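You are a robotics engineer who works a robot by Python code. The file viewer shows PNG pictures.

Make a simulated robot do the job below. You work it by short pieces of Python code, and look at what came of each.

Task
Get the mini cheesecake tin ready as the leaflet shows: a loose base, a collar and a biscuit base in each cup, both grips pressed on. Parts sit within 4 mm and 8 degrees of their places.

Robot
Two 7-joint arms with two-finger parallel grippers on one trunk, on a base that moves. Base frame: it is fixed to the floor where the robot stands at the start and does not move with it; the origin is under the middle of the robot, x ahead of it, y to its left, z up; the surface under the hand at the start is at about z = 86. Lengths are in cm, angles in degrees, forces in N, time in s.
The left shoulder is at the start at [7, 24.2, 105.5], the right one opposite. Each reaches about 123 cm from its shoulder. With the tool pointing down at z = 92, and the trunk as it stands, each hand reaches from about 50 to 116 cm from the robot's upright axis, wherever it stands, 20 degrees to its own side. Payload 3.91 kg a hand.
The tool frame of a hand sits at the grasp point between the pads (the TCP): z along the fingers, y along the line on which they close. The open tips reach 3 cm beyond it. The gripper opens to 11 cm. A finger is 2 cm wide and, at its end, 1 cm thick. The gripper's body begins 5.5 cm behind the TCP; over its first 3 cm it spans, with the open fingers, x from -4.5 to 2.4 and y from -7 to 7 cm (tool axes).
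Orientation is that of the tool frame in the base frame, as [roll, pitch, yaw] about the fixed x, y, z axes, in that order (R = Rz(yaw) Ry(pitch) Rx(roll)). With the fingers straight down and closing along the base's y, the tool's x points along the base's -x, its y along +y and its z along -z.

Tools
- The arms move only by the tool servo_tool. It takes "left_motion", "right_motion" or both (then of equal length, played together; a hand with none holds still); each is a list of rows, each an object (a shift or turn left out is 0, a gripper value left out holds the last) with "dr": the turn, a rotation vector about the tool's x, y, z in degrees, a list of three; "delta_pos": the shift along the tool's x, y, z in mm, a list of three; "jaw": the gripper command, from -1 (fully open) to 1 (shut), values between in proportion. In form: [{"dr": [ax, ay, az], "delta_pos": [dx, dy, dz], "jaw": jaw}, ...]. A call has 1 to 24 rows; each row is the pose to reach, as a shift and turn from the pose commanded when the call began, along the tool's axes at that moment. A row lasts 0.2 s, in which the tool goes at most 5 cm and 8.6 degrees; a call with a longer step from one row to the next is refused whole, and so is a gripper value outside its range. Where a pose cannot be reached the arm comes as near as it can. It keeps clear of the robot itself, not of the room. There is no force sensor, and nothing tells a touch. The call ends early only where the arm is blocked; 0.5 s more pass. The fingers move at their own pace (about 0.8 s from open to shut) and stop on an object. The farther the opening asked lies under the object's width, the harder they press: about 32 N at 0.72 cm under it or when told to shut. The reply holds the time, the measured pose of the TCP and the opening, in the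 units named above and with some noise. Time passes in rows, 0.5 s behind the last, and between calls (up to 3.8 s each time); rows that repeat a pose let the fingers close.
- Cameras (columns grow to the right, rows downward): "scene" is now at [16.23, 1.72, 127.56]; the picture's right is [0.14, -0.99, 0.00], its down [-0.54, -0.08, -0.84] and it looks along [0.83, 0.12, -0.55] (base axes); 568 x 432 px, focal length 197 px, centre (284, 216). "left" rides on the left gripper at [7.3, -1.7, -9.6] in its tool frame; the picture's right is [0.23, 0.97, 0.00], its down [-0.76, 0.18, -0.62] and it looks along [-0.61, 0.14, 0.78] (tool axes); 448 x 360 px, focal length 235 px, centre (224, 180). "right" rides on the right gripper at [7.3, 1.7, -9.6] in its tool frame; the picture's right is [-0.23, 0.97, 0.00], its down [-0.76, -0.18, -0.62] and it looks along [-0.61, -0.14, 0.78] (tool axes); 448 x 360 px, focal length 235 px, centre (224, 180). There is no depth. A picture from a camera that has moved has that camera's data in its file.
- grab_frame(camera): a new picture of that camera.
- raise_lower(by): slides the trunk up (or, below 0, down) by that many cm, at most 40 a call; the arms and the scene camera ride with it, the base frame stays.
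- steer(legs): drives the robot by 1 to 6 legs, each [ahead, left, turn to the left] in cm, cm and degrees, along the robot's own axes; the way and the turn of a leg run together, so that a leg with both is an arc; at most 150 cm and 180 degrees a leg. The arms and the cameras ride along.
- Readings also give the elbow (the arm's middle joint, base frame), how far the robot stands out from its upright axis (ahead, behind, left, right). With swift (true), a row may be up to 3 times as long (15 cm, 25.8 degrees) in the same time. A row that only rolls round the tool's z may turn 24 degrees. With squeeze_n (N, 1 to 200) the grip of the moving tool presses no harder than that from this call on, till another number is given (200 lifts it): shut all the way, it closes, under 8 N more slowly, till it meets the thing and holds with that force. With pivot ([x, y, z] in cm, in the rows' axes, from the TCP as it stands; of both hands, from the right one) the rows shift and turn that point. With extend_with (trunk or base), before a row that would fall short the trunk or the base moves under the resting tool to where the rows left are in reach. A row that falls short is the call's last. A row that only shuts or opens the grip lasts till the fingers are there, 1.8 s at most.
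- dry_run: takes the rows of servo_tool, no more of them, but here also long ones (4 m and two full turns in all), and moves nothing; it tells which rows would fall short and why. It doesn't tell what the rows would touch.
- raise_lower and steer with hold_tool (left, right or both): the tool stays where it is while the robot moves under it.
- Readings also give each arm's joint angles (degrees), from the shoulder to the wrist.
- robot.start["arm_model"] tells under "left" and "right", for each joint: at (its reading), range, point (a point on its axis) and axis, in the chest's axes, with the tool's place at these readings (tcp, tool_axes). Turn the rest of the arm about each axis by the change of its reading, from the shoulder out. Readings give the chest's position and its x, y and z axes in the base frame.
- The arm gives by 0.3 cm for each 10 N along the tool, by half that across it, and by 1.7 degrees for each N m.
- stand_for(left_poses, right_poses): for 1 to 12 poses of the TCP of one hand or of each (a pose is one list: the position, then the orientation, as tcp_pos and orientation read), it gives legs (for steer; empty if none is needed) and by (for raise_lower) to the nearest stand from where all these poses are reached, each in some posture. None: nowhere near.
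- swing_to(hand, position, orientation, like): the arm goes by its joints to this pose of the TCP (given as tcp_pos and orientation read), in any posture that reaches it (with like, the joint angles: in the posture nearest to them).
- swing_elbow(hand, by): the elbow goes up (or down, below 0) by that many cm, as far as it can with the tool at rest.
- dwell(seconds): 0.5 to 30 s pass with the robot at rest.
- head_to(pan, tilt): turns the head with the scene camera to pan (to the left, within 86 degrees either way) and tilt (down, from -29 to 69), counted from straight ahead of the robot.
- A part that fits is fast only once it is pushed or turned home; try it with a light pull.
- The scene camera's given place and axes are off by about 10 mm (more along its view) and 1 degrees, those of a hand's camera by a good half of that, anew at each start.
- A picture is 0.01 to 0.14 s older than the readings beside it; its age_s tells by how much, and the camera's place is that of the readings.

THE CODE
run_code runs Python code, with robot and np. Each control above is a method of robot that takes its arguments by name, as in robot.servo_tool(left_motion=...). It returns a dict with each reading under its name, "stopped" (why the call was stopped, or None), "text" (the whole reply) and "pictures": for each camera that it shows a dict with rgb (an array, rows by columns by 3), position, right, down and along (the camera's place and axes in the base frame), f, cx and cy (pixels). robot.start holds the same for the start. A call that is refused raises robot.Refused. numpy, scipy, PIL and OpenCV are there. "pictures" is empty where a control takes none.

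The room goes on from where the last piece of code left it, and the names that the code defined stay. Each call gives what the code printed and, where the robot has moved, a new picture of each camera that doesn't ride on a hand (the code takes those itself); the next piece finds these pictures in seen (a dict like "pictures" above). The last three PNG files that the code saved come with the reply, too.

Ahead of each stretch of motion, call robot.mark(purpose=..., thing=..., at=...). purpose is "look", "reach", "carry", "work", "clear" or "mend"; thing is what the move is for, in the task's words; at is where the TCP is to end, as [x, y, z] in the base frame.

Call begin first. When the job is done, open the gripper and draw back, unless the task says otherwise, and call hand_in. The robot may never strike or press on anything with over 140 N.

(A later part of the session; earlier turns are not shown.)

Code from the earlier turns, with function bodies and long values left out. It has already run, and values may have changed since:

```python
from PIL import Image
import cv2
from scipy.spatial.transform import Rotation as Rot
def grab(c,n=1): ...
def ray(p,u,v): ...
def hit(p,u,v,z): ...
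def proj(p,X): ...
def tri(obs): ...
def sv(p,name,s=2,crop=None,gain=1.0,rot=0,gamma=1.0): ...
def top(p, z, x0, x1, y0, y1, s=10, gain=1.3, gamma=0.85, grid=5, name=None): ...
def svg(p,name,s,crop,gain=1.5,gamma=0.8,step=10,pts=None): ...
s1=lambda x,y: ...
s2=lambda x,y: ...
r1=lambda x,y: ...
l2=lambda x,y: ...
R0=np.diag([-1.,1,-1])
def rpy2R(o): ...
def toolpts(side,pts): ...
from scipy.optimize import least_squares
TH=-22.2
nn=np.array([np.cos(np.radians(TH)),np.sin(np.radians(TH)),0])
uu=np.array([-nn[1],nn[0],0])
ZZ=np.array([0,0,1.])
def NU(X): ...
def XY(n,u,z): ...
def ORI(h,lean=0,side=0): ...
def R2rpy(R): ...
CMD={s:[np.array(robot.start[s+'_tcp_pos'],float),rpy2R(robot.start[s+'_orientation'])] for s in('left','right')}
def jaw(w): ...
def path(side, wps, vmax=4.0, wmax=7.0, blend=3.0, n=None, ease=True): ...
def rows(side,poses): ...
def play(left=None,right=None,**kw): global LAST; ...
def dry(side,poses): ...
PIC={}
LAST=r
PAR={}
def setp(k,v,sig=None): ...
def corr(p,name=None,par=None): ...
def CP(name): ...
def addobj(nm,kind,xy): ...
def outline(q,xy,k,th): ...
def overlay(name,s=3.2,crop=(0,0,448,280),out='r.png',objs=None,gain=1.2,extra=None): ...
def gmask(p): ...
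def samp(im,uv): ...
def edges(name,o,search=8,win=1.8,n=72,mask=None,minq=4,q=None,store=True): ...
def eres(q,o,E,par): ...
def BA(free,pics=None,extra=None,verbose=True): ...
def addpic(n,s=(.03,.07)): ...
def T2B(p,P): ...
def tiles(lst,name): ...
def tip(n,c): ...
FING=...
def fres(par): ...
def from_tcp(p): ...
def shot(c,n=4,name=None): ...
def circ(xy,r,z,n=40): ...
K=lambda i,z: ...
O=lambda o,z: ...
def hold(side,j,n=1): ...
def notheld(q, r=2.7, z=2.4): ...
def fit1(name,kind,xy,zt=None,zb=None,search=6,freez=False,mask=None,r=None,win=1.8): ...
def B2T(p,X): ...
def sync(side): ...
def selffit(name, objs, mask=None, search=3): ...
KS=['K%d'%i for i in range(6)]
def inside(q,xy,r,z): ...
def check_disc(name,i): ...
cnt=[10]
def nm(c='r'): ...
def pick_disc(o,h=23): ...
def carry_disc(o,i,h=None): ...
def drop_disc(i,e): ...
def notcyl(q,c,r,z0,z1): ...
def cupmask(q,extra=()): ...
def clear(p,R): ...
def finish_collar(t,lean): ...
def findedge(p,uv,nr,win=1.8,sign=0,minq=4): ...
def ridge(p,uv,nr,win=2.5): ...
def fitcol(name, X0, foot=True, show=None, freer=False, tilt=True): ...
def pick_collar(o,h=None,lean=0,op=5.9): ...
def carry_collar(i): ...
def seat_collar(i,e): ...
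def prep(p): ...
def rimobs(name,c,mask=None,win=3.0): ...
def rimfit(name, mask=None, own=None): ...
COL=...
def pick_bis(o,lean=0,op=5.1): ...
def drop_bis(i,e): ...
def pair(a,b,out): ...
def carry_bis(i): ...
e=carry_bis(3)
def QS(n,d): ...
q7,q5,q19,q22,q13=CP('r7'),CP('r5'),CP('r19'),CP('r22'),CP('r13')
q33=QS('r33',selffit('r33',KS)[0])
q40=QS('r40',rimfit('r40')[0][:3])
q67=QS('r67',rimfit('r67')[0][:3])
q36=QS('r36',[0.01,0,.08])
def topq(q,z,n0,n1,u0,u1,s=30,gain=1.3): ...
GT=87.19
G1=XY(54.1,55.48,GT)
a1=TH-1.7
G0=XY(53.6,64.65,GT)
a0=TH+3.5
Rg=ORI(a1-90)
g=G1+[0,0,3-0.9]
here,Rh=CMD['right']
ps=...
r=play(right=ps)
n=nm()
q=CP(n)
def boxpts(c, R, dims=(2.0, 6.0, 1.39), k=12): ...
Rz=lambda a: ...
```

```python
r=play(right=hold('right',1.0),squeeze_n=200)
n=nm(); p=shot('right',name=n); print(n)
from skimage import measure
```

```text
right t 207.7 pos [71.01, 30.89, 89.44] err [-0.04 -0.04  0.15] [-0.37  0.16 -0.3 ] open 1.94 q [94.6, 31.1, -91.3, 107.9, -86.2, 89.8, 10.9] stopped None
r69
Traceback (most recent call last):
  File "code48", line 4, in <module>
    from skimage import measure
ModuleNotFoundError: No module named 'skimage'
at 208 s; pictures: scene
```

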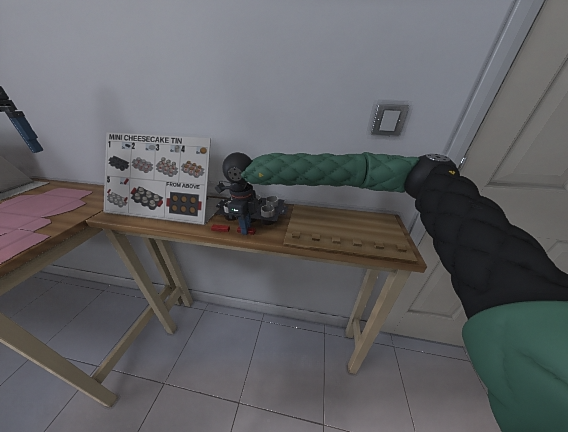

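```python
SPH=np.array([[a,b,c] for a in(-1,0,1) for b in(-1,0,1) for c in(-1,0,1) if (a,b,c)!=(0,0,0)],float); SPH/=np.linalg.norm(SPH,axis=1)[:,None]
def gverts(c,R,dims,rb=.12):
    w,l,h=dims; V=[]
    for sx in(-1,1):
        for sy in(-1,1):
            for sz in(-1,1):
                S_=SPH[(SPH[:,0]*sx>=0)&(SPH[:,1]*sy>=0)&(SPH[:,2]*sz>=0)]
                V.append(np.array([sx*(w/2-rb),sy*(l/2-rb),-h/2+sz*(h/2-rb)])+rb*S_)
    return c+np.concatenate(V)@R.T
def gobs(q,p,V,win=3,mask=None,fingers=True):
    prep(p); uv=proj(q,V); idx=cv2.convexHull(uv.astype(np.float32),returnPoints=False)[:,0]; cen=uv.mean(0)
    A,B,T=[],[],[]
    for i,j in zip(idx,np.roll(idx,-1)):
        L=np.linalg.norm(uv[j]-uv[i])
        if L>5:
            for t in np.arange(1.5,L-1.5,1.5)/L: A.append(i);B.append(j);T.append(t)
    A,B,T=np.array(A),np.array(B),np.array(T)[:,None]; P=uv[A]*(1-T)+uv[B]*T; t=uv[B]-uv[A]; t/=np.linalg.norm(t,axis=1)[:,None]; nr=np.c_[t[:,1],-t[:,0]]
    nr*=np.sign(((P-cen)*nr).sum(1))[:,None]
    v=(P[:,0]>4)&(P[:,0]<444)&(P[:,1]>4)&(P[:,1]<356)
    if fingers: fm=cv2.erode(p['mask'],np.ones((5,5),np.uint8)); v&=fm[np.clip(P[:,1].astype(int),0,359),np.clip(P[:,0].astype(int),0,447)]==0
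    if 'red' not in p: s=p['sm']; p['red']=(s[...,0]-s[...,1]*1.25)[...,None]
    ss=np.arange(-win,win+.01,.1); U=P[:,None]+ss[None,:,None]*nr[:,None]
    g=np.clip((samp(p['red'],U-.6*nr[:,None])-samp(p['red'],U+.6*nr[:,None]))[...,0],0,None)
    i=g.argmax(1); v&=(i>0)&(i<len(ss)-1)&(g.max(1)>4)
    w=np.clip(g-.6*g.max(1)[:,None],0,None); s=(w*ss).sum(1)/(w.sum(1)+1e-9)
    return A[v],B[v],T[v],(P+s[:,None]*nr)[v],nr[v]
def gres(q,V,ob):
    A,B,T,E,nr=ob; uv=proj(q,V); t=uv[B]-uv[A]; t/=np.linalg.norm(t,axis=1)[:,None]; m=np.c_[t[:,1],-t[:,0]]; m*=np.sign((m*nr).sum(1))[:,None]
    return ((uv[A]-E)*m).sum(1)
q68=QS('r68',rimfit('r68')[0][:3]); print(rimfit('r68'))
views=[(q68,'r68',(0,1)),(CP('r2'),'r2',(0,1)),(CP('l0'),'l0',(0,1)),(q13,'r13',(1,)),(QS('r51',[-.09,-.06,.03]),'r51',(1,)),(CP('r12'),'r12',(1,))][:5]
x=np.r_[G0[:2],a0,G1[:2],a1,GT,2,6,1.39,np.zeros(3*len(views))]
GV=lambda x,i,k:gverts(np.r_[x[3*i:3*i+2],x[6]]+x[10+3*k:13+3*k],Rz(x[3*i+2]),x[7:10])
for it in range(4):
    ob={(k,i):gobs(q,PIC[n],GV(x,i,k),4 if it==0 else 2) for k,(q,n,ids) in enumerate(views) for i in ids}
    s=least_squares(lambda x:np.concatenate([gres(views[k][0],GV(x,i,k),o) for (k,i),o in ob.items()]+[x[10:]*30]),x,loss='soft_l1',f_scale=.4); x=s.x
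print(x,np.median(abs(s.fun)),NU(x[:2]),NU(x[3:5]))
GD=x[7:10].copy(); G0=np.r_[x[:2],x[6]]; a0=x[2]; G1=np.r_[x[3:5],x[6]]; a1=x[5]; GT=x[6]
svg(PIC['r69'],'r.png',6,(140,70,320,220),gain=1.3,pts=[(a,b,(0,255,255)) for a,b in ob[(0,1)][3]]);
```

```text
(array([-0.14, -0.04,  0.04,  0.  ,  0.  ]), 0.21235892373849485, {3: 45})
[ 74.01  39.54 -18.13  71.05  30.92 -24.03  87.14   1.95   6.01   1.29  -0.1    0.05  -0.01   0.01  -0.01   0.     0.    -0.02   0.     0.02   0.01  -0.01
  -0.02  -0.     0.01] 0.08331393347359795 [53.59 64.57] [54.1  55.47]
at 208 s; pictures: r.png
```

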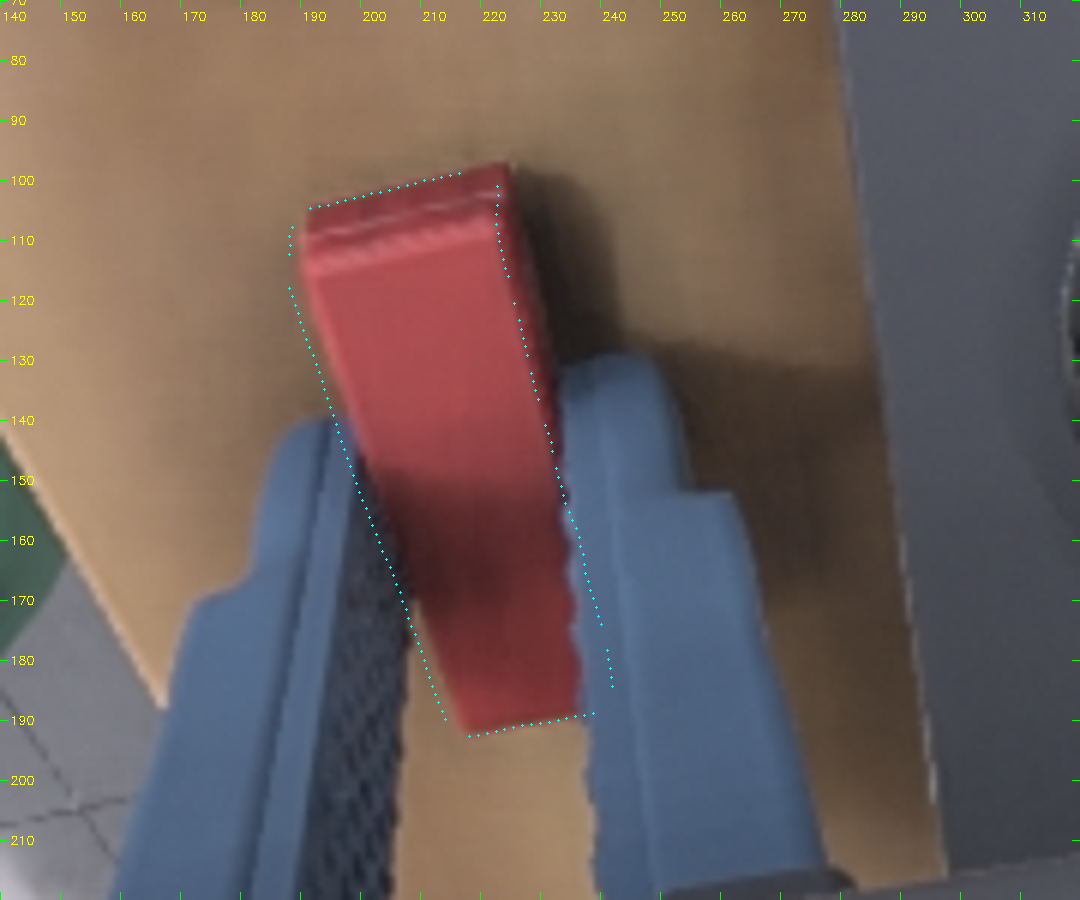

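```python
pl=shot('left',name='l3'); 
def tip(n,c):
    q=corr(PIC[n]); pts=[[x*.95,s*(q['open']/2+.03),z] for x in(-1,1) for s in(-1,1) for z in np.arange(0.03,3.1,.5)]
    return svg(q,'t.tmp.bmp',10,(c[0]-30,c[1]-25,c[0]+30,c[1]+35),gain=1.5,step=10,pts=[(a,b,(255,0,0)) for a,b in proj(q,T2B(q,pts))])
tiles([[tip('l0',(135,125)),tip('l0',(310,160))],[tip('l3',(135,125)),tip('l3',(310,160))]],'l.png')
sync('left'); print(CMD['left'][0],NU(CMD['left'][0]),LAST['left_joint angles'])
HT=-21.74
SL=XY(65.47,69.40,89.1); SR=XY(65.67,44.52,89.1)
LL=25
RL0=ORI(a0,LL); RL1=ORI(HT+90,LL)
gl0=G0-[0,0,.72]-RL0@[0,0,3.03]; gl1=SL+[0,0,1.29-.72]-RL1@[0,0,3.03]
print(NU(gl0),NU(gl1),clear(gl1,RL1))
dry('left',[(gl0+[0,0,12],RL0,0),(gl0+[0,0,5],RL0,0),(gl0,RL0,0),(gl0+[0,0,8],RL0,0),(gl1+[0,0,7]-4*uu,RL1,0),(gl1+[0,0,2],RL1,0),(gl1-[0,0,1],RL1,0)])
```

```text
[ 73.85  82.58 117.27] [ 37.17 104.36 117.27] [110.1, 63.4, -82.1, 92.2, 100.6, -115.0, 31.7]
[52.31 64.48 89.16] [65.48 68.12 92.42] {'wall': np.float64(4.56), 'leaf': np.float64(1.38)}
left hand would fall short: row 1, 2, 4, 5, 6, 7 (row 1: the arm would meet the other arm; short by 2.0 cm and 1.0 degrees; another posture of the arm reaches the last pose; with extend_with the robot looks for a place from which the rows are in reach)
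at 208 s; pictures: scene, l.png
```

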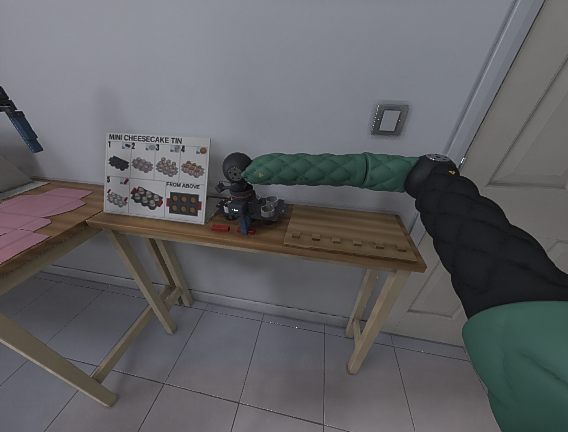

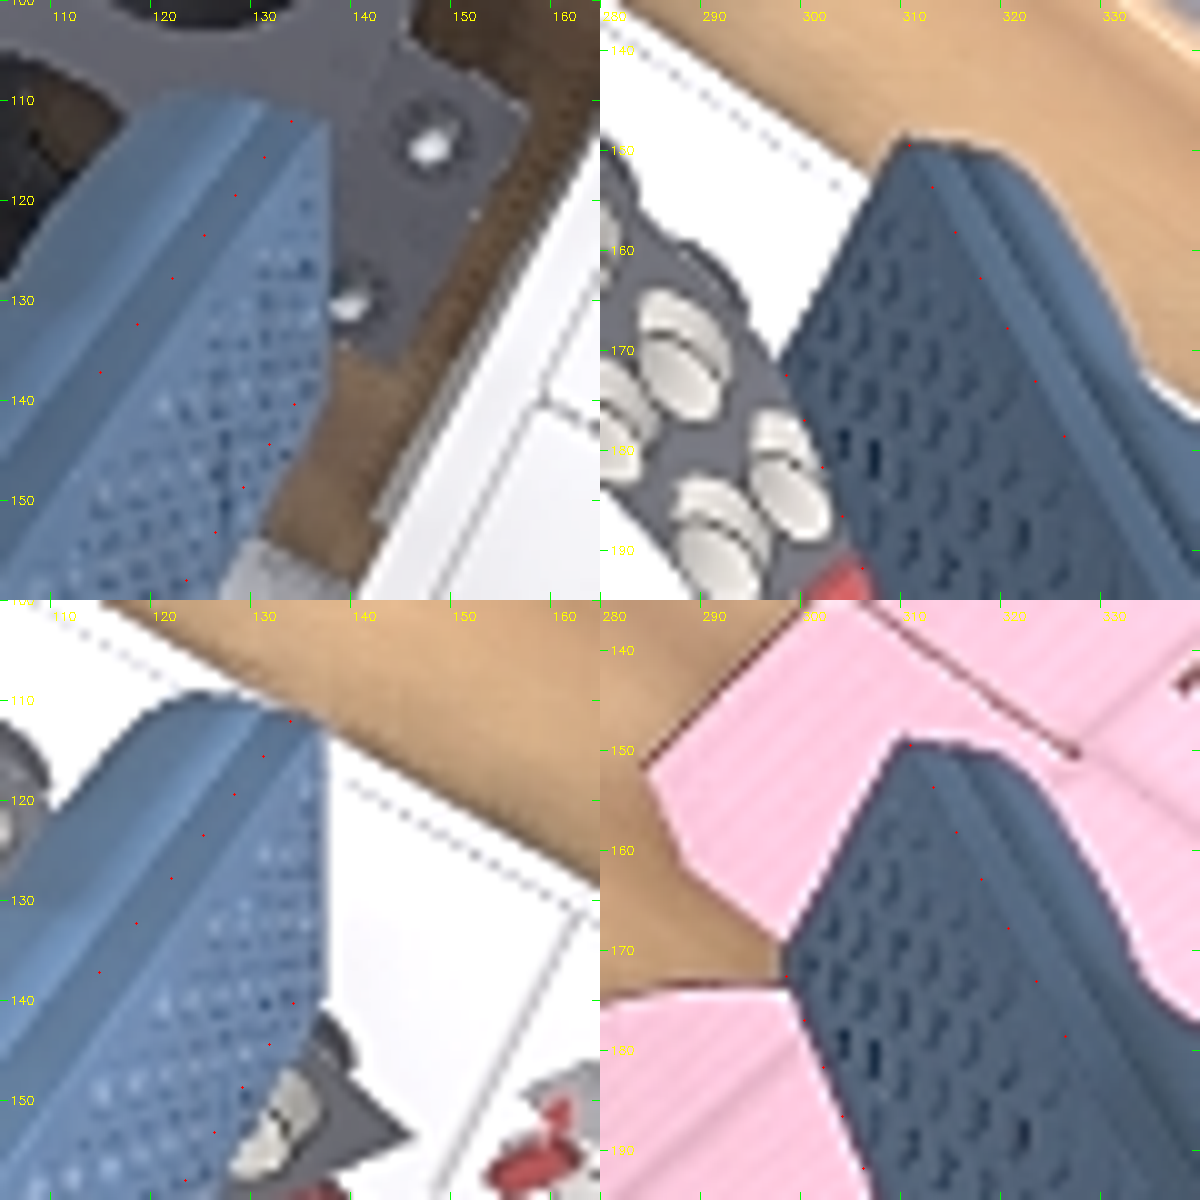

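```python
FING+=[('left',11.01,1,-1,137.6,112.2),('left',11.01,-1,-1,137.8,139.3),('left',11.01,1,1,310.0,148.6),('left',11.01,-1,1,297.6,171.2)]
BA(['cam_left','pic_l0','pic_l1'],pics=['l0','l1'],extra=fres); print(fres(PAR)[-8:]*.4)
def fitgrip(name,c,R,q=None,prior=(.5,.5,.15,1.0,1.0,5.),win=4,show=None,crop=(130,70,330,220),fingers=True):
    # c top centre, R axes; prior sigmas: x,y,z (grip axes), rx,ry,rz
    p=PIC[name]; q=q or CP(name); x=np.zeros(6)
    pose=lambda x:(c+R@x[:3],R@Rot.from_rotvec(x[3:],degrees=True).as_matrix())
    for it in range(4):
        ob=gobs(q,p,gverts(*pose(x),GD),win if it==0 else 2,fingers=fingers)
        s=least_squares(lambda x:np.r_[gres(q,gverts(*pose(x),GD),ob),x/np.array(prior)*.8],x,loss='soft_l1',f_scale=.4); x=s.x
    if show: svg(q,show,5,crop,gain=1.3,pts=[(a,b,(0,255,255)) for a,b in ob[3]]+[(a,b,(255,255,0)) for a,b in proj(q,boxpts(*pose(x),GD))])
    return (*pose(x),x,float(np.median(abs(s.fun))),len(s.fun))
p=PIC['r69']; c,R,x,m,k=fitgrip('r69',T2B(p,[0,0,2.25]),Rz(a1)); print(x,m,k)
tR=B2T(p,c); print('grip top in right tool',tR,'rel rot',Rot.from_matrix((p['Rt']@R0@Rz(90)).T@R).as_rotvec(degrees=True))
Rr1=ORI(HT); tR[1]=0
atR=lambda gap:SR+[0,0,GD[2]+gap]-Rr1@tR
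here,Rh=CMD['right']
pr=path('right',[(here+[0,0,7.2],Rh,None),(atR(4.0),Rr1,None),(atR(1.3),Rr1,None)],vmax=3.5,wmax=7.5,blend=2.5)
pl=path('left',[(gl0+[0,0,17]+10*uu-4*nn,ORI(a0+4,LL-4),jaw(8)),(gl0+[0,0,6.5],RL0,jaw(7.3))],vmax=4,blend=8,n=len(pr))
print(len(pr),len(pl),max(np.linalg.norm(np.diff([CMD['left'][0]]+[a[0] for a in pl],axis=0),axis=1)))
print(robot.dry_run(left_motion=rows('left',pl),right_motion=rows('right',pr))['text'])
for a in pl[::2]: print(NU(a[0]),end=' ')
```

```text
cam_left [-0.05  0.22 -0.81 -0.51 -0.02 -0.04] +- [0.04 0.04 0.03 0.13 0.11 0.08]
pic_l0 [-0.01 -0.02  0.04 -0.01 -0.    0.02] +- [0.06 0.06 0.07 0.07 0.07 0.07]
pic_l1 [-0.02 -0.03  0.02  0.01 -0.01  0.01] +- [0.06 0.06 0.07 0.07 0.07 0.07]
l0 324 mad 0.16; l1 325 mad 0.15; 
[-0.   -0.16 -0.24  0.42 -0.02 -0.06  0.32 -0.11]
[-0.07 -0.07 -0.1  -1.38  3.72  0.22] 0.20623368506224882 87
grip top in right tool [-0.07 -0.07  2.35] rel rot [-0.99  3.71  0.41]
18 18 2.9316696739519172
every row is in reach
[ 37.66 103.06 116.79] [ 39.59  97.88 114.86] [ 41.53  92.69 112.93] [ 43.46  87.5  111.  ] [ 45.39  82.31 109.07] [ 47.28  77.27 106.89] [ 49.03  72.73 103.89] [ 50.64  68.67 100.06] [52.04 65.16 96.38]
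at 208 s; pictures: scene
```

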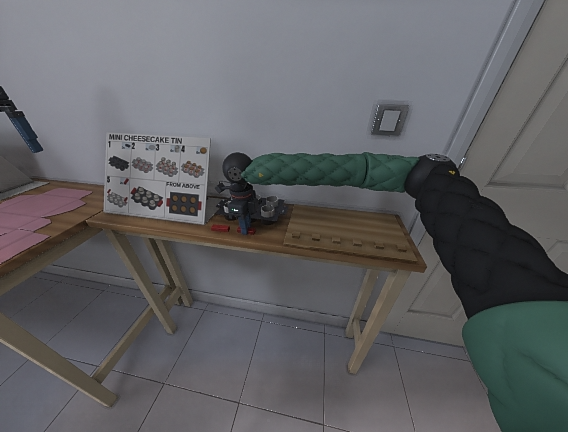

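```python
robot.mark(purpose='carry',thing='grip',at=atR(0).tolist())
r=play(left=pl,right=pr); print(NU(r['left_elbow']),NU(r['right_elbow']))
p=shot('right',name='r70'); q=CP('r70')
svg(q,'r.png',3.2,(0,0,448,280),gain=1.3,step=20);
p=shot('left',name='l4'); q=CP('l4')
svg(q,'l.png',3.2,(0,0,448,280),gain=1.3,step=20,pts=[(a,b,(0,255,255)) for a,b in proj(q,np.r_[boxpts(G0,Rz(a0),GD),np.concatenate([circ(COL[i],2.29,91.31) for i in COL])])]);
```

```text
left t 212.6 pos [72.68, 39.82, 96.02] err [-0.12 -0.11  0.36] [0.2  0.04 0.01] open 7.3 q [99.3, 42.6, -90.8, 119.2, 76.5, -78.6, 60.3] stopped None
right t 212.6 pos [77.7, 16.46, 94.11] err [0.14 0.03 0.07] [ 0.   -0.   -0.36] open 1.94 q [94.4, 41.6, -86.4, 103.1, -85.8, 95.4, -96.1] stopped None
[ 11.27 102.03 112.24] [ 55.91  -4.93 108.75]
at 213 s; pictures: scene, r.png, l.png
```

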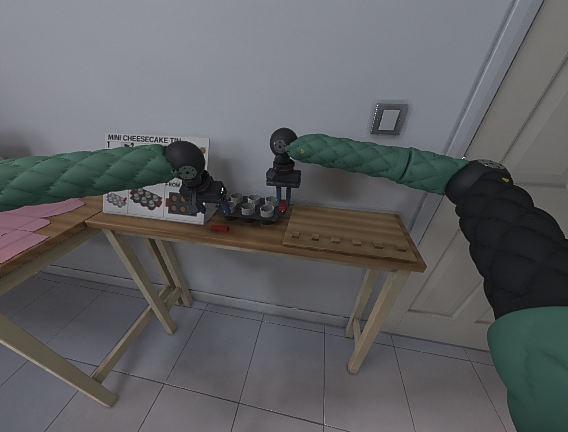

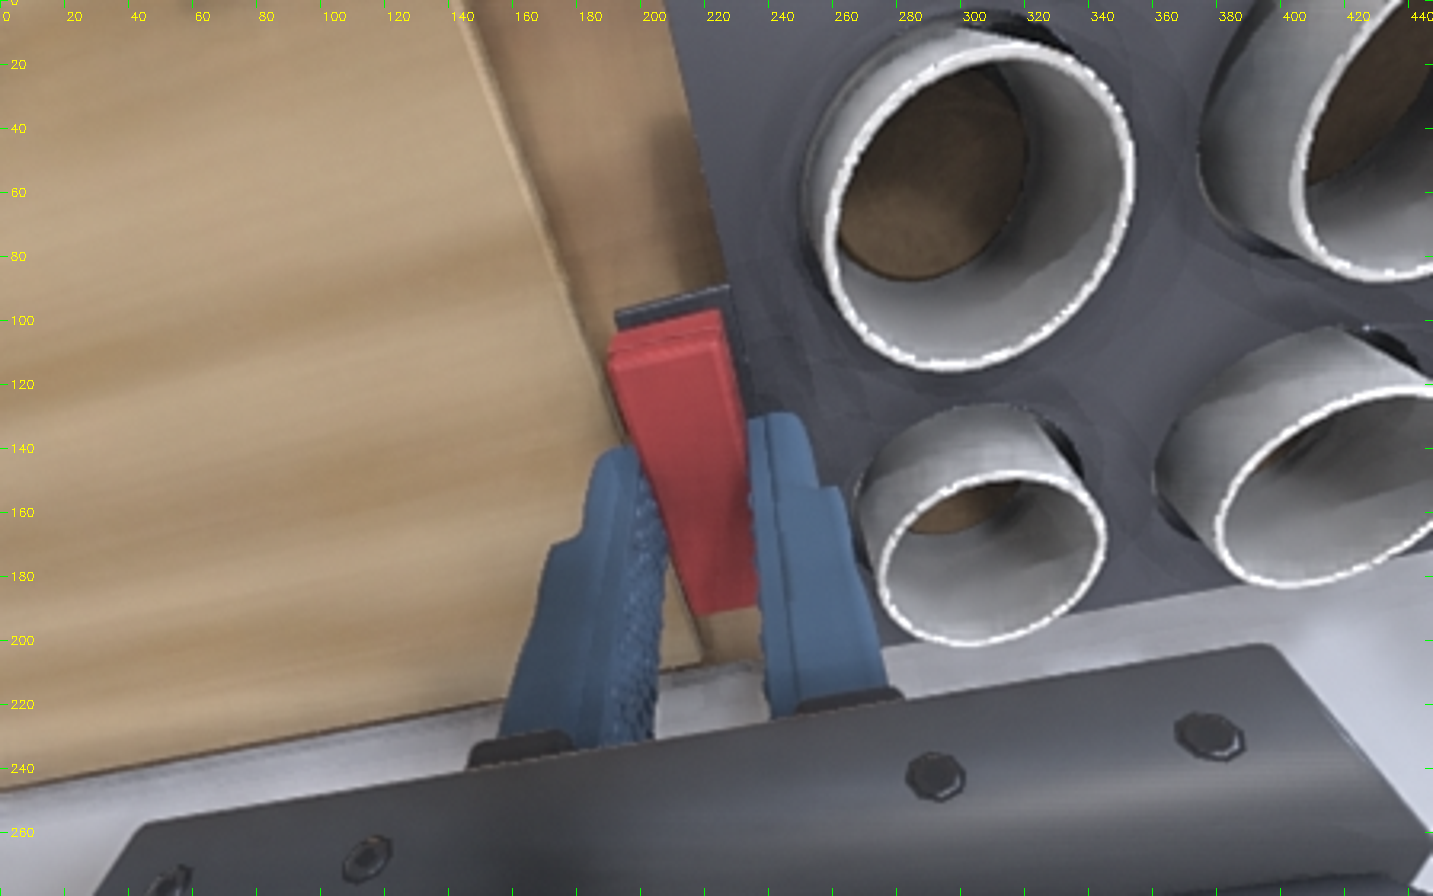

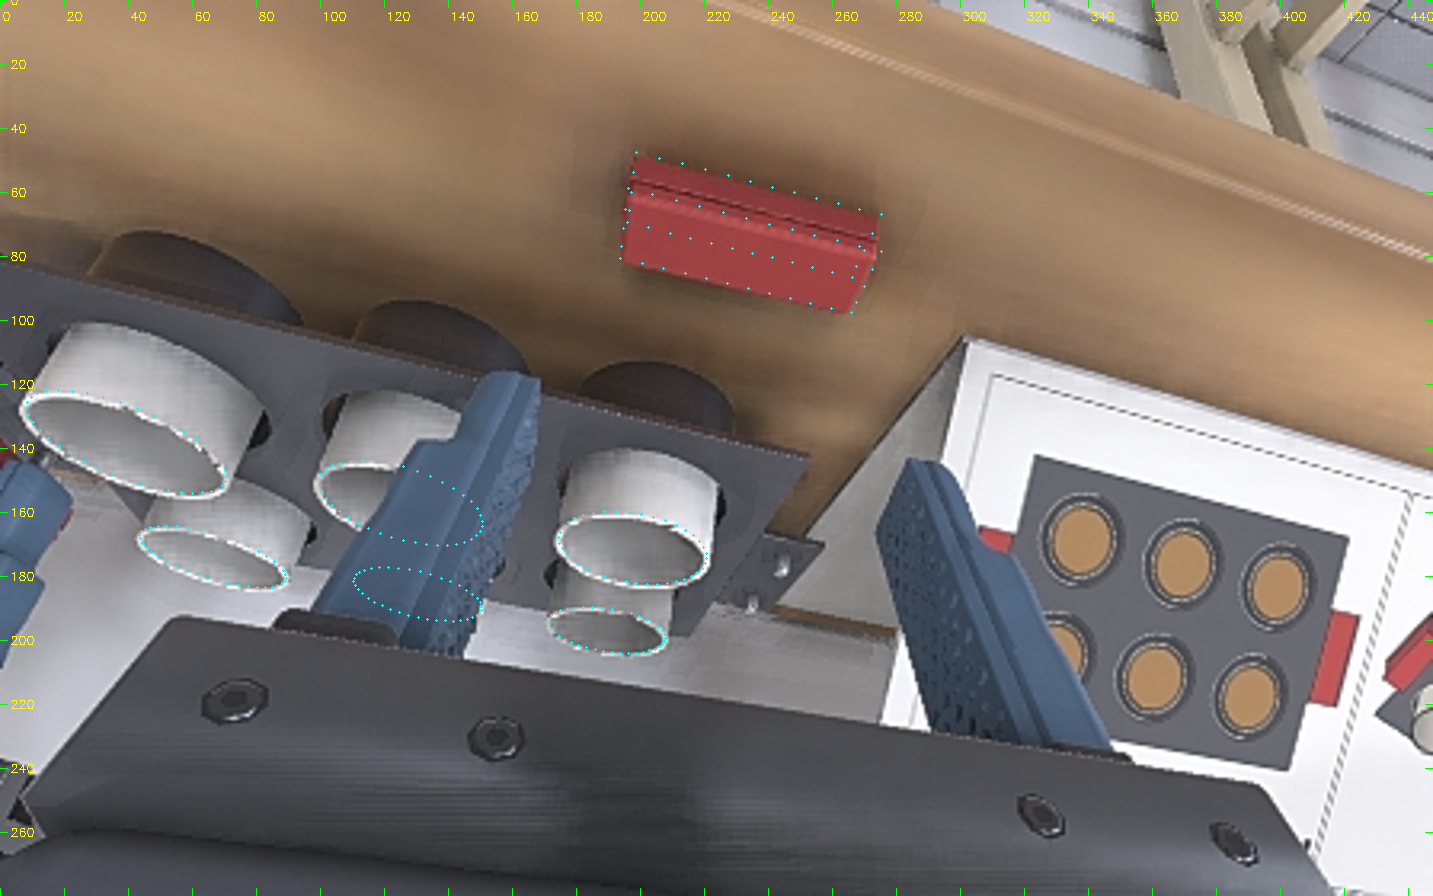

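```python
x,m,k=rimfit('l4'); print(x,m,k)
c,R,xx,m,k=fitgrip('l4',G0,Rz(a0),prior=(.5,.5,.1,.3,.3,3)); print('grip',c-G0,xx,m,k)
d=(x[:3]+(c-G0))/2
CMD['left'][0]=PIC['l4']['tcp']-d
a0b=a0+xx[5]*.5; RL0=ORI(a0b,LL); fw=Rz(a0b)[:,0]
gl0=G0-[0,0,.64]+.2*fw-RL0@[0,0,3.03]
robot.mark(purpose='reach',thing='grip',at=gl0.tolist())
r=play(left=path('left',[(gl0+[0,0,2],RL0,None),(gl0,RL0,None)],vmax=2.2))
p=shot('left',name='l5')
c,R,xx,m,k=fitgrip('l5',G0,Rz(a0b),prior=(.5,.5,.2,.3,.3,3),show='l.png'); print('grip',c-G0,xx,m,k,'in tool',B2T(p,c),'planned',RL0.T@(G0-gl0)); print(rimfit('l5'))
```

```text
[0.01 0.02 0.11 0.   0.  ] 0.2166104149337157 {0: 68, 1: 71, 3: 23, 4: 72, 5: 72}
grip [-0.13  0.01  0.27] [-0.12 -0.03  0.27 -0.2  -0.17 -0.23] 0.4425032082635765 135
left t 214.1 pos [72.75, 39.93, 89.29] err [-0.24  0.06  0.05] [0.2  0.04 0.13] open 7.3 q [95.8, 42.8, -93.8, 119.7, 71.3, -75.5, 61.8] stopped None
grip [-0.09  0.03  0.04] [-0.1  -0.    0.04 -0.25 -6.32 -0.13] 0.15624013082144536 157 in tool [-0.22  0.01  2.43] planned [-0.09  0.    2.37]
(array([0.03, 0.06, 0.02, 0.  , 0.  ]), 0.16035711915232956, {5: 13})
at 214 s; pictures: scene, l.png
```

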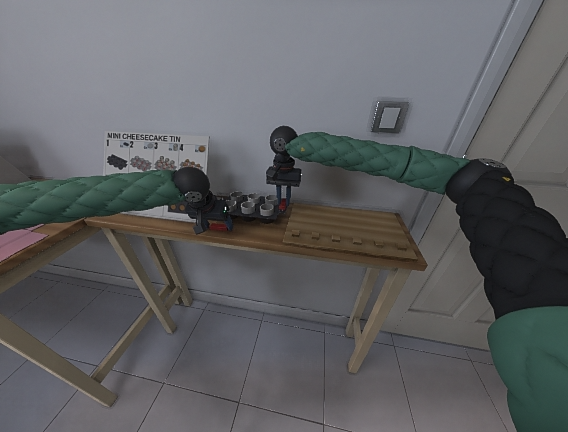

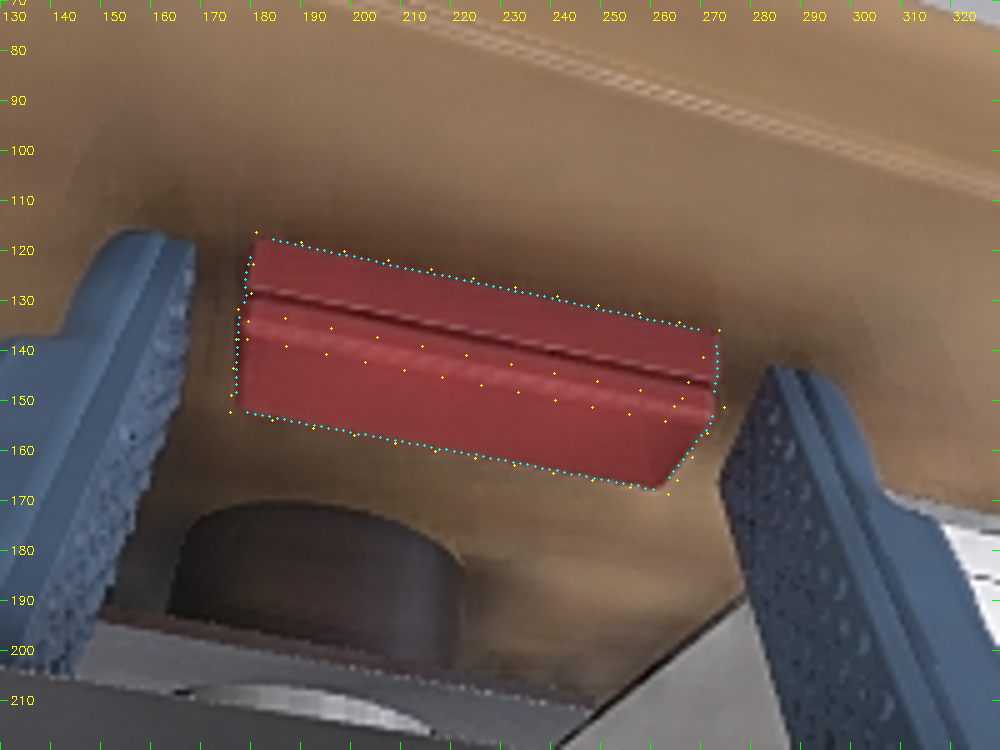

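```python
views=[(q68,'r68',(0,1)),(CP('r2'),'r2',(0,1)),(CP('l0'),'l0',(0,1)),(q13,'r13',(1,)),(QS('r51',[-.09,-.06,.03]),'r51',(1,)),(QS('l4',[.01,.02,.11]),'l4',(0,)),(CP('l5'),'l5',(0,))]
x=np.r_[G0[:2],a0,G1[:2],a1,GT,2,6,1.39,np.zeros(3*len(views)),.1]
GV=lambda x,i,k:gverts(np.r_[x[3*i:3*i+2],x[6]]+x[10+3*k:13+3*k],Rz(x[3*i+2]),x[7:10],x[-1])
for it in range(4):
    ob={(k,i):gobs(q,PIC[n],GV(x,i,k),4 if it==0 else 2) for k,(q,n,ids) in enumerate(views) for i in ids}
    s=least_squares(lambda x:np.concatenate([gres(views[k][0],GV(x,i,k),o) for (k,i),o in ob.items()]+[x[10:-1]*15,[(x[-1]-.1)*10]]),x,loss='soft_l1',f_scale=.4); x=s.x
print(x,np.median(abs(s.fun)),NU(x[:2]),NU(x[3:5]))
for (k,i),o in ob.items(): print(views[k][1],i,np.round(np.median(gres(views[k][0],GV(x,i,k),o)),2),np.round(np.median(abs(gres(views[k][0],GV(x,i,k),o))),2),end='; ')
GD=x[7:10].copy(); gverts.__defaults__=(float(x[-1]),)
G0n=np.r_[x[:2],x[6]]; print('in left tool',B2T(PIC['l5'],G0n+x[-4:-1]))
r=play(left=hold('left',1.0))
p=shot('left',name='l6')
c,R,xx,m,k=fitgrip('l6',G0n,Rz(a0b),prior=(.5,.5,.2,.3,.3,3),show='l.png'); print('grip',c-G0n,xx,m,k,'in tool',B2T(p,c))
```

```text
[ 73.98  39.51 -18.07  71.03  30.93 -24.05  87.2    1.95   5.94   1.39  -0.07   0.04  -0.03   0.03  -0.02  -0.    -0.02   0.     0.     0.03   0.    -0.03
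   0.    -0.    -0.    -0.02  -0.02   0.05   0.01   0.01   0.04   0.1 ] 0.06894016602634867 [53.57 64.54] [54.08 55.47]
r68 0 -0.01 0.04; r68 1 0.07 0.2; r2 0 0.01 0.09; r2 1 0.03 0.07; l0 0 0.03 0.05; l0 1 0.01 0.03; r13 1 0.01 0.05; r51 1 -0.05 0.08; l4 0 -0.04 0.04; l5 0 -0.02 0.06; in left tool [-0.32 -0.01  2.42]
left t 215.0 pos [72.87, 39.78, 89.18] err [-0.12 -0.09 -0.06] [0.15 0.16 0.08] open 5.96 q [95.8, 42.7, -93.7, 119.6, 71.5, -75.6, 61.7] stopped None
grip [ 0.   -0.09  0.02] [ 0.03 -0.08  0.02  0.02  0.06  0.08] 0.04901417704937838 130 in tool [-0.24  0.01  2.27]
at 215 s; pictures: scene, l.png
```

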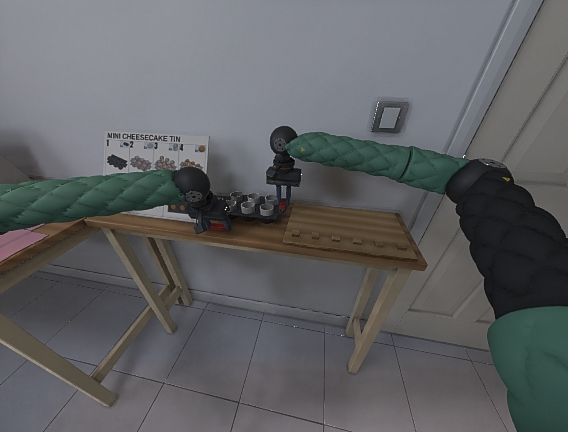

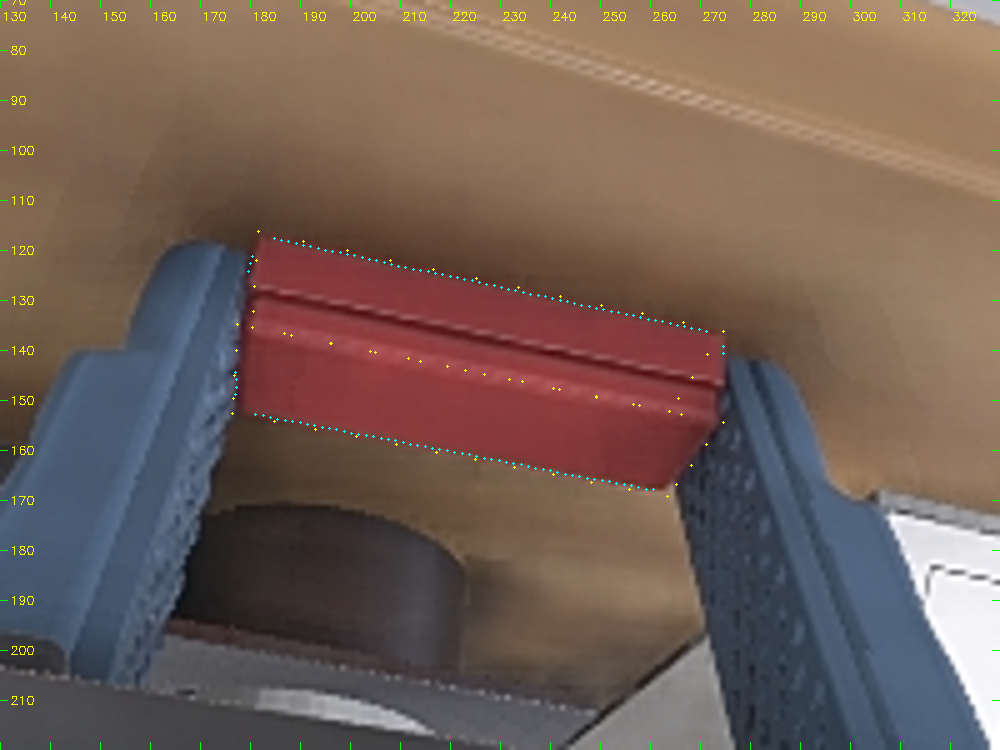

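```python
tL=np.array([-0.28,0,2.35]); RL1=ORI(HT+90,LL)
atL=lambda gap:SL+[0,0,GD[2]+gap]-RL1@tL
here,Rh=CMD['left']
pl=path('left',[(here+[0,0,7.6]-.5*uu,Rh,None),(atL(4.2)-3.5*uu-1.5*nn,ORI(HT+82,LL),None),(atL(3.6),RL1,None),(atL(1.4),RL1,None)],vmax=3.2,wmax=7.5,blend=2.5)
hand=np.array([[x,y,z] for x in np.linspace(-4.5,2.4,4) for y in np.linspace(-6.1,6.1,7) for z in(-5.5,-8.5,-11.5)]+[[7.3+a,-1.7+b,-9.6+c] for a in(-2,2.2) for b in(-2,2) for c in(-3,2)]+[[x,y,z] for x in(-1,1) for y in(-4.3,-3,3,4.3) for z in np.arange(-5,3.1,1)])
tri2=np.array([(54.9,86),(69.6,112.3),(74.5,86)],np.float32)
def dleaf(P):
    out=[]
    for X in P:
        n_,u_,z_=NU(X); a=max(0,-cv2.pointPolygonTest(tri2,(float(n_),float(z_)),True)); out.append(np.hypot(a,max(0,71.3-u_)))
    return min(out)
pR=PIC['r70']; RH=T2B(pR,hand*[1,-1,1])
sh=np.array([7,56.1,105.3])
for p_,R_,j in pl:
    H=p_+hand@R_.T; w=p_+R_@[0,0,-19]; dv=w-sh; L_=np.linalg.norm(dv); a=(54**2-49.6**2+L_**2)/(2*L_); e=sh+dv*a/L_+np.sqrt(54**2-a*a)*np.cross(ZZ,dv)/np.linalg.norm(dv[:2])
    fore=[w+(e-w)*t for t in np.linspace(0,.6,20)]
    gb=(p_+R_@tL)[2]-GD[2]
    print(NU(p_),'leaf hand %.1f forearm axis %.1f'%(dleaf(H),dleaf(fore)),'other %.1f'%np.min(np.linalg.norm(H[:,None]-RH[None],axis=2)),'low %.1f'%min(H[:,2].min(),gb))
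dry('left',pl+[(atL(-1),RL1,1)])
```

```text
[52.51 64.4  90.75] leaf hand 3.0 forearm axis 21.2 other 10.5 low 87.3
[52.51 64.2  93.75] leaf hand 4.1 forearm axis 22.6 other 10.1 low 90.3
[52.71 64.05 96.17] leaf hand 5.0 forearm axis 23.6 other 10.0 low 92.8
[53.52 64.05 96.83] leaf hand 5.0 forearm axis 23.5 other 9.9 low 93.4
[54.55 64.11 96.82] leaf hand 4.5 forearm axis 22.8 other 9.5 low 93.4
[55.58 64.17 96.81] leaf hand 4.1 forearm axis 22.1 other 8.6 low 93.4
[56.61 64.23 96.79] leaf hand 3.8 forearm axis 21.4 other 7.4 low 93.4
[57.64 64.29 96.78] leaf hand 3.5 forearm axis 20.6 other 6.9 low 93.4
[58.68 64.35 96.77] leaf hand 3.3 forearm axis 19.8 other 6.2 low 93.4
[59.71 64.41 96.76] leaf hand 3.1 forearm axis 18.9 other 4.1 low 93.4
[60.74 64.47 96.74] leaf hand 3.1 forearm axis 18.0 other 3.4 low 93.3
[61.77 64.53 96.73] leaf hand 3.2 forearm axis 17.0 other 3.1 low 93.3
[62.8  64.59 96.72] leaf hand 3.5 forearm axis 15.9 other 1.5 low 93.3
[63.85 64.9  96.66] leaf hand 3.6 forearm axis 14.7 other 1.5 low 93.3
[64.99 67.   96.3 ] leaf hand 2.0 forearm axis 12.3 other 2.5 low 92.9
[65.48 68.15 94.96] leaf hand 0.9 forearm axis 10.7 other 3.5 low 91.6
[65.48 68.15 93.91] leaf hand 0.9 forearm axis 10.3 other 3.8 low 90.5
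every row is in reach
at 215 s; pictures: scene
```

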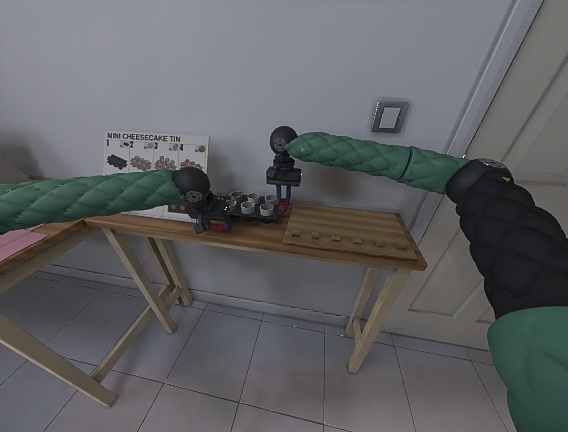

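```python
pl=path('left',[(here+[0,0,7.6]-.3*uu,Rh,None),(atL(4.0)-1.8*uu-2.0*nn,ORI(HT+80,LL),None),(atL(3.6),RL1,None),(atL(1.4),RL1,None)],vmax=3.2,wmax=7.5,blend=2.5)
res=[(dleaf(p_+hand[:-72]@R_.T),np.min(np.linalg.norm((p_+hand@R_.T)[:,None]-RH[None],axis=2))) for p_,R_,j in pl]; print(np.array(res).T)
assert min(a for a,b in res)>1.2 and min(b for a,b in res)>2.3
robot.mark(purpose='carry',thing='grip',at=atL(0).tolist())
r=play(left=pl); print(NU(r['left_elbow']))
p=shot('left',name='l7'); q=CP('l7'); shot('right',name='r71')
STUD={'LF':XY(63.65,69.38,89.7),'LB':XY(67.28,69.43,89.7),'RF':XY(63.85,44.52,89.73),'RB':XY(67.5,44.52,89.73)}
svg(q,'l.png',3.2,(0,0,448,280),gain=1.3,step=20,pts=[(a,b,(0,255,255)) for a,b in proj(q,np.concatenate([circ(COL[i],2.29,91.31) for i in(0,1)]+[circ(STUD[k],.25,89.7,10) for k in('LF','LB')]))]);
s=shot('scene'); svg(s,'s.png',7,(170,110,340,250),step=10);
```

```text
[[ 6.63  8.09  9.11  9.38  8.92  8.43  7.76  7.12  6.4   5.65  4.95  4.31  3.75  3.08  1.91  1.34  1.34]
 [10.57 10.25 10.19 10.26 10.    9.26  8.23  7.77  7.04  5.12  4.28  4.23  2.08  2.07  3.03  3.54  3.76]]
Traceback (most recent call last):
  File "code56", line 4, in <module>
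    assert min(a for a,b in res)>1.2 and min(b for a,b in res)>2.3
           ^^^^^^^^^^^^^^^^^^^^^^^^^^^^^^^^^^^^^^^^^^^^^^^^^^^^^^^
AssertionError
at 215 s; pictures: none, as the robot has not moved
```

```python
pl=path('left',[(here+[0,0,7.6]-.3*uu,Rh,None),(atL(4.0)-1.2*uu-2.0*nn,ORI(HT+80,LL),None),(atL(3.6),RL1,None),(atL(1.4),RL1,None)],vmax=3.2,wmax=7.5,blend=2.5)
res=[(dleaf(p_+hand[:-72]@R_.T),np.min(np.linalg.norm((p_+hand@R_.T)[:,None]-RH[None],axis=2))) for p_,R_,j in pl]; print(np.array(res).T)
assert min(a for a,b in res)>1.2 and min(b for a,b in res)>2.0
robot.mark(purpose='carry',thing='grip',at=atL(0).tolist())
r=play(left=pl); print(NU(r['left_elbow']))
p=shot('left',name='l7'); q=CP('l7'); shot('right',name='r71')
STUD={'LF':XY(63.65,69.38,89.7),'LB':XY(67.28,69.43,89.7),'RF':XY(63.85,44.52,89.73),'RB':XY(67.5,44.52,89.73)}
svg(q,'l.png',3.2,(0,0,448,280),gain=1.3,step=20,pts=[(a,b,(0,255,255)) for a,b in proj(q,np.concatenate([circ(COL[i],2.29,91.31) for i in(0,1)]+[circ(STUD[k],.25,89.7,10) for k in('LF','LB')]))]);
s=shot('scene'); svg(s,'s.png',7,(170,110,340,250),step=10);
```

```text
[[ 6.63  8.09  9.1   9.38  8.89  8.36  7.66  7.    6.16  5.36  4.6   3.89  3.25  2.58  1.74  1.34  1.34]
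 [10.57 10.25 10.2  10.32 10.1   9.4   8.44  8.04  7.26  5.42  4.65  4.45  2.4   2.47  3.19  3.54  3.76]]
left t 218.9 pos [86.23, 38.41, 93.81] err [-0.15  0.05 -0.1 ] [ 0.25  0.09 -0.28] open 5.96 q [101.3, 23.6, -98.4, 89.1, 81.1, -103.0, 130.9] stopped None
[ 24.78  90.75 114.92]
at 219 s; pictures: scene, l.png, s.png
```

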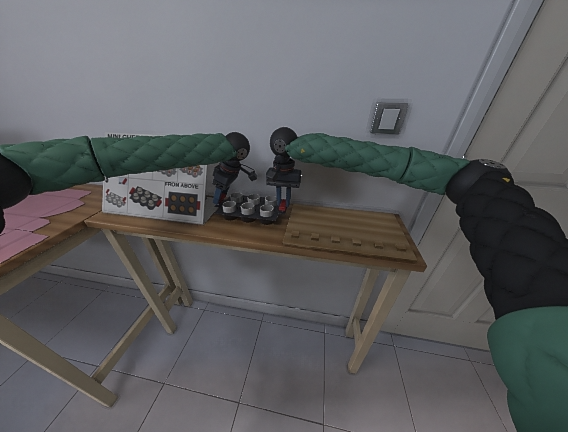

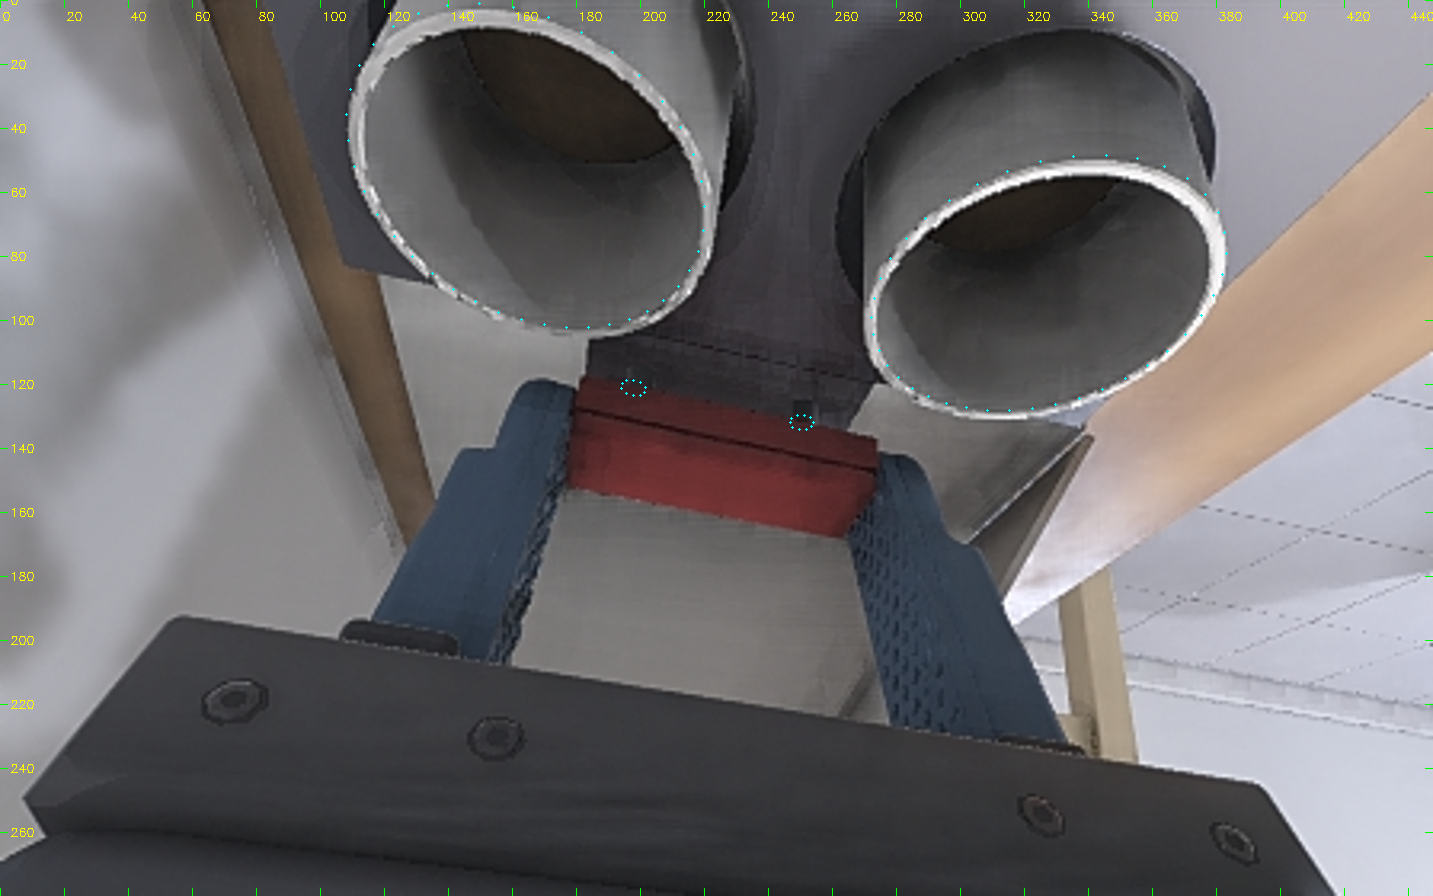

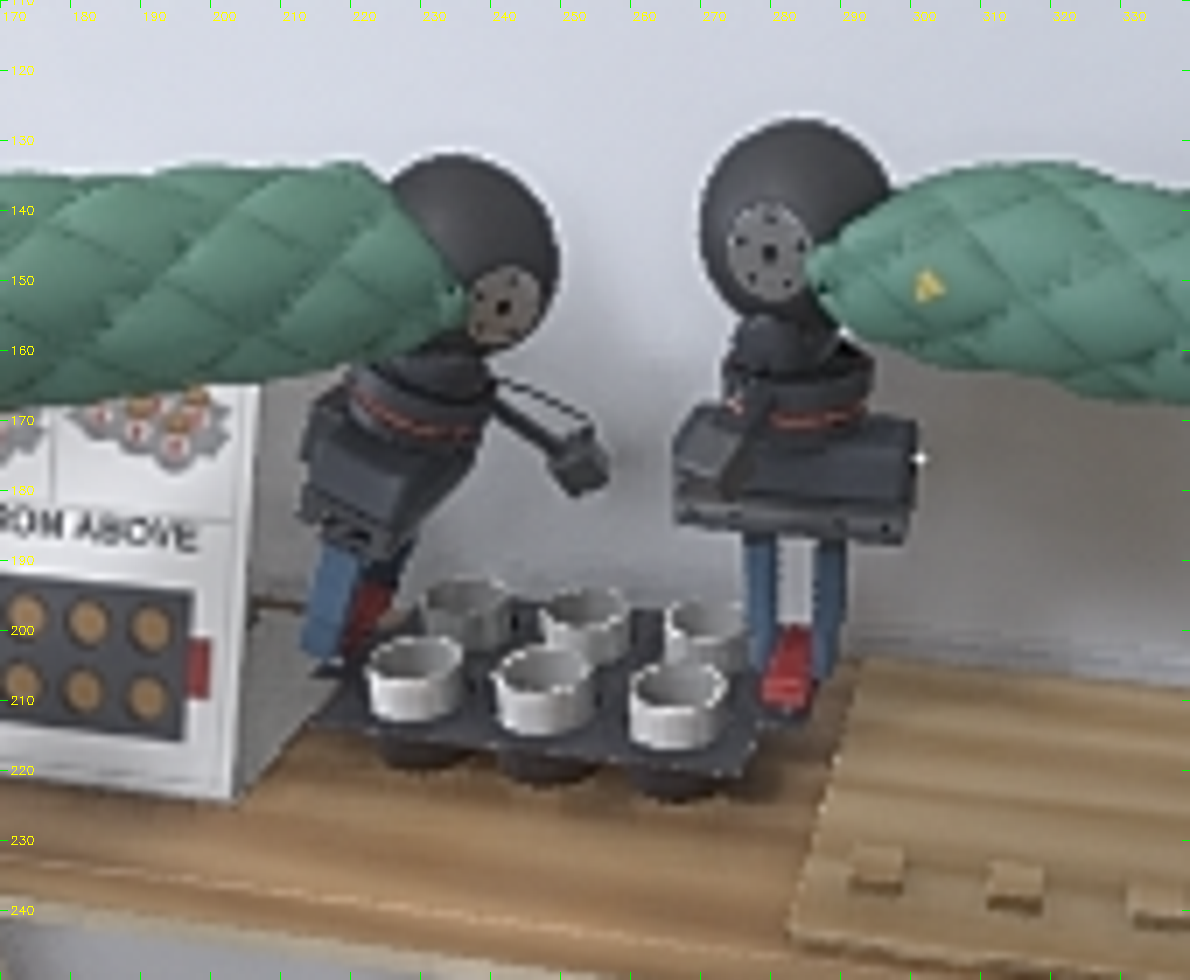

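```python
TC=np.r_[np.mean([PAR[k] for k in KS],0),0]; Tn=Rz(HT)[:,0]; Tu=Rz(HT)[:,1]
TN=lambda X:np.array([(X-TC)@Tn,(X-TC)@Tu,X[2]])
print({k:TN(v) for k,v in STUD.items()}); print([TN(K(i,0))[:2] for i in range(6)])
# lines: (axis along which it runs, fixed coordinate, from, to, z)
LINES={'front':['u',-7.75,-11,11,89.2],'back':['u',7.75,-11,11,89.2],'rightF':['n',-11.25,-7.5,-3.2,89.2],'rightB':['n',-11.25,3.2,7.5,89.2],
 'leftF':['n',11.25,-7.5,-3.2,89.2],'leftB':['n',11.25,3.2,7.5,89.2],'tabRF':['u',-3.0,-13.4,-11.5,89.15],'tabRB':['u',3.0,-13.4,-11.5,89.15],'tabRO':['n',-13.6,-2.8,2.8,89.15],
 'tabLF':['u',-3.0,11.5,13.4,89.15],'tabLB':['u',3.0,11.5,13.4,89.15],'tabLO':['n',13.6,-2.8,2.8,89.15]}
def lpts(k,off=0,n=14):
    ax,c,a,b,z=LINES[k]; t=np.linspace(a,b,n)[:,None]
    return (TC+(c+off)*Tn+t*Tu+z*ZZ,Tu) if ax=='u' else (TC+(c+off)*Tu+t*Tn+z*ZZ,Tn)
def lobs(name,q,k,mask=None,win=3):
    p=PIC[name]; prep(p); X,t=lpts(k)
    if ((X-q['position'])@q['along']).min()<2: return None
    uv=proj(q,X); tt=proj(q,X+.02*t)-uv; tt/=np.linalg.norm(tt,axis=1)[:,None]; nr=np.c_[tt[:,1],-tt[:,0]]
    v=(uv[:,0]>4)&(uv[:,0]<444)&(uv[:,1]>4)&(uv[:,1]<356); v&=p['mask'][np.clip(uv[:,1].astype(int),0,359),np.clip(uv[:,0].astype(int),0,447)]==0
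    if mask: v&=mask(X,None,None)
    e,w=findedge(p,uv,nr,win,minq=12); v&=w
    return (v,e,nr) if v.sum()>=4 else None
lres=lambda q,k,o,off=0:((proj(q,lpts(k,off)[0])-o[1])*o[2]).sum(1)[o[0]]
for k in LINES:
    out={}
    for n in('r5','r7','r13','r16','r19','r22','r25'):
        o=lobs(n,CP(n),k,win=4)
        if o: out[n]=round(float(least_squares(lambda x:lres(CP(n),k,o,x[0]),[0],loss='cauchy',f_scale=.3).x[0])+LINES[k][1],2)
    print(k,out)
    if out: LINES[k][1]=float(np.median(list(out.values())))
```

```text
{'LF': array([-1.83, 12.43, 89.7 ]), 'LB': array([ 1.8 , 12.45, 89.7 ]), 'RF': array([ -1.83, -12.43,  89.73]), 'RB': array([  1.82, -12.46,  89.73])}
[array([3.47, 6.98]), array([-3.51,  6.99]), array([3.48, 0.01]), array([-3.49, -0.01]), array([ 3.52, -6.98]), array([-3.47, -6.99])]
front {'r13': -7.6, 'r19': -7.59, 'r25': -7.59}
back {'r5': 8.01, 'r7': 7.54, 'r16': 7.59, 'r22': 7.57}
rightF {'r19': -11.13, 'r22': -11.2, 'r25': -11.16}
rightB {'r5': -11.63, 'r7': -11.25, 'r16': -11.16}
leftF {'r13': 11.13, 'r19': 11.15}
leftB {}
tabRF {'r19': -3.07, 'r22': -2.95}
tabRB {'r13': 2.97, 'r16': 3.0, 'r22': 3.0, 'r25': 2.97}
tabRO {'r13': -13.51, 'r16': -13.51, 'r19': -13.52, 'r22': -13.58}
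tabLF {'r13': -3.0, 'r19': -3.1}
tabLB {'r5': 2.97, 'r7': 2.99, 'r16': 2.97, 'r19': 2.96}
tabLO {'r5': 13.55, 'r7': 13.51, 'r13': 13.51, 'r19': 13.54}
at 219 s; pictures: none, as the robot has not moved
```

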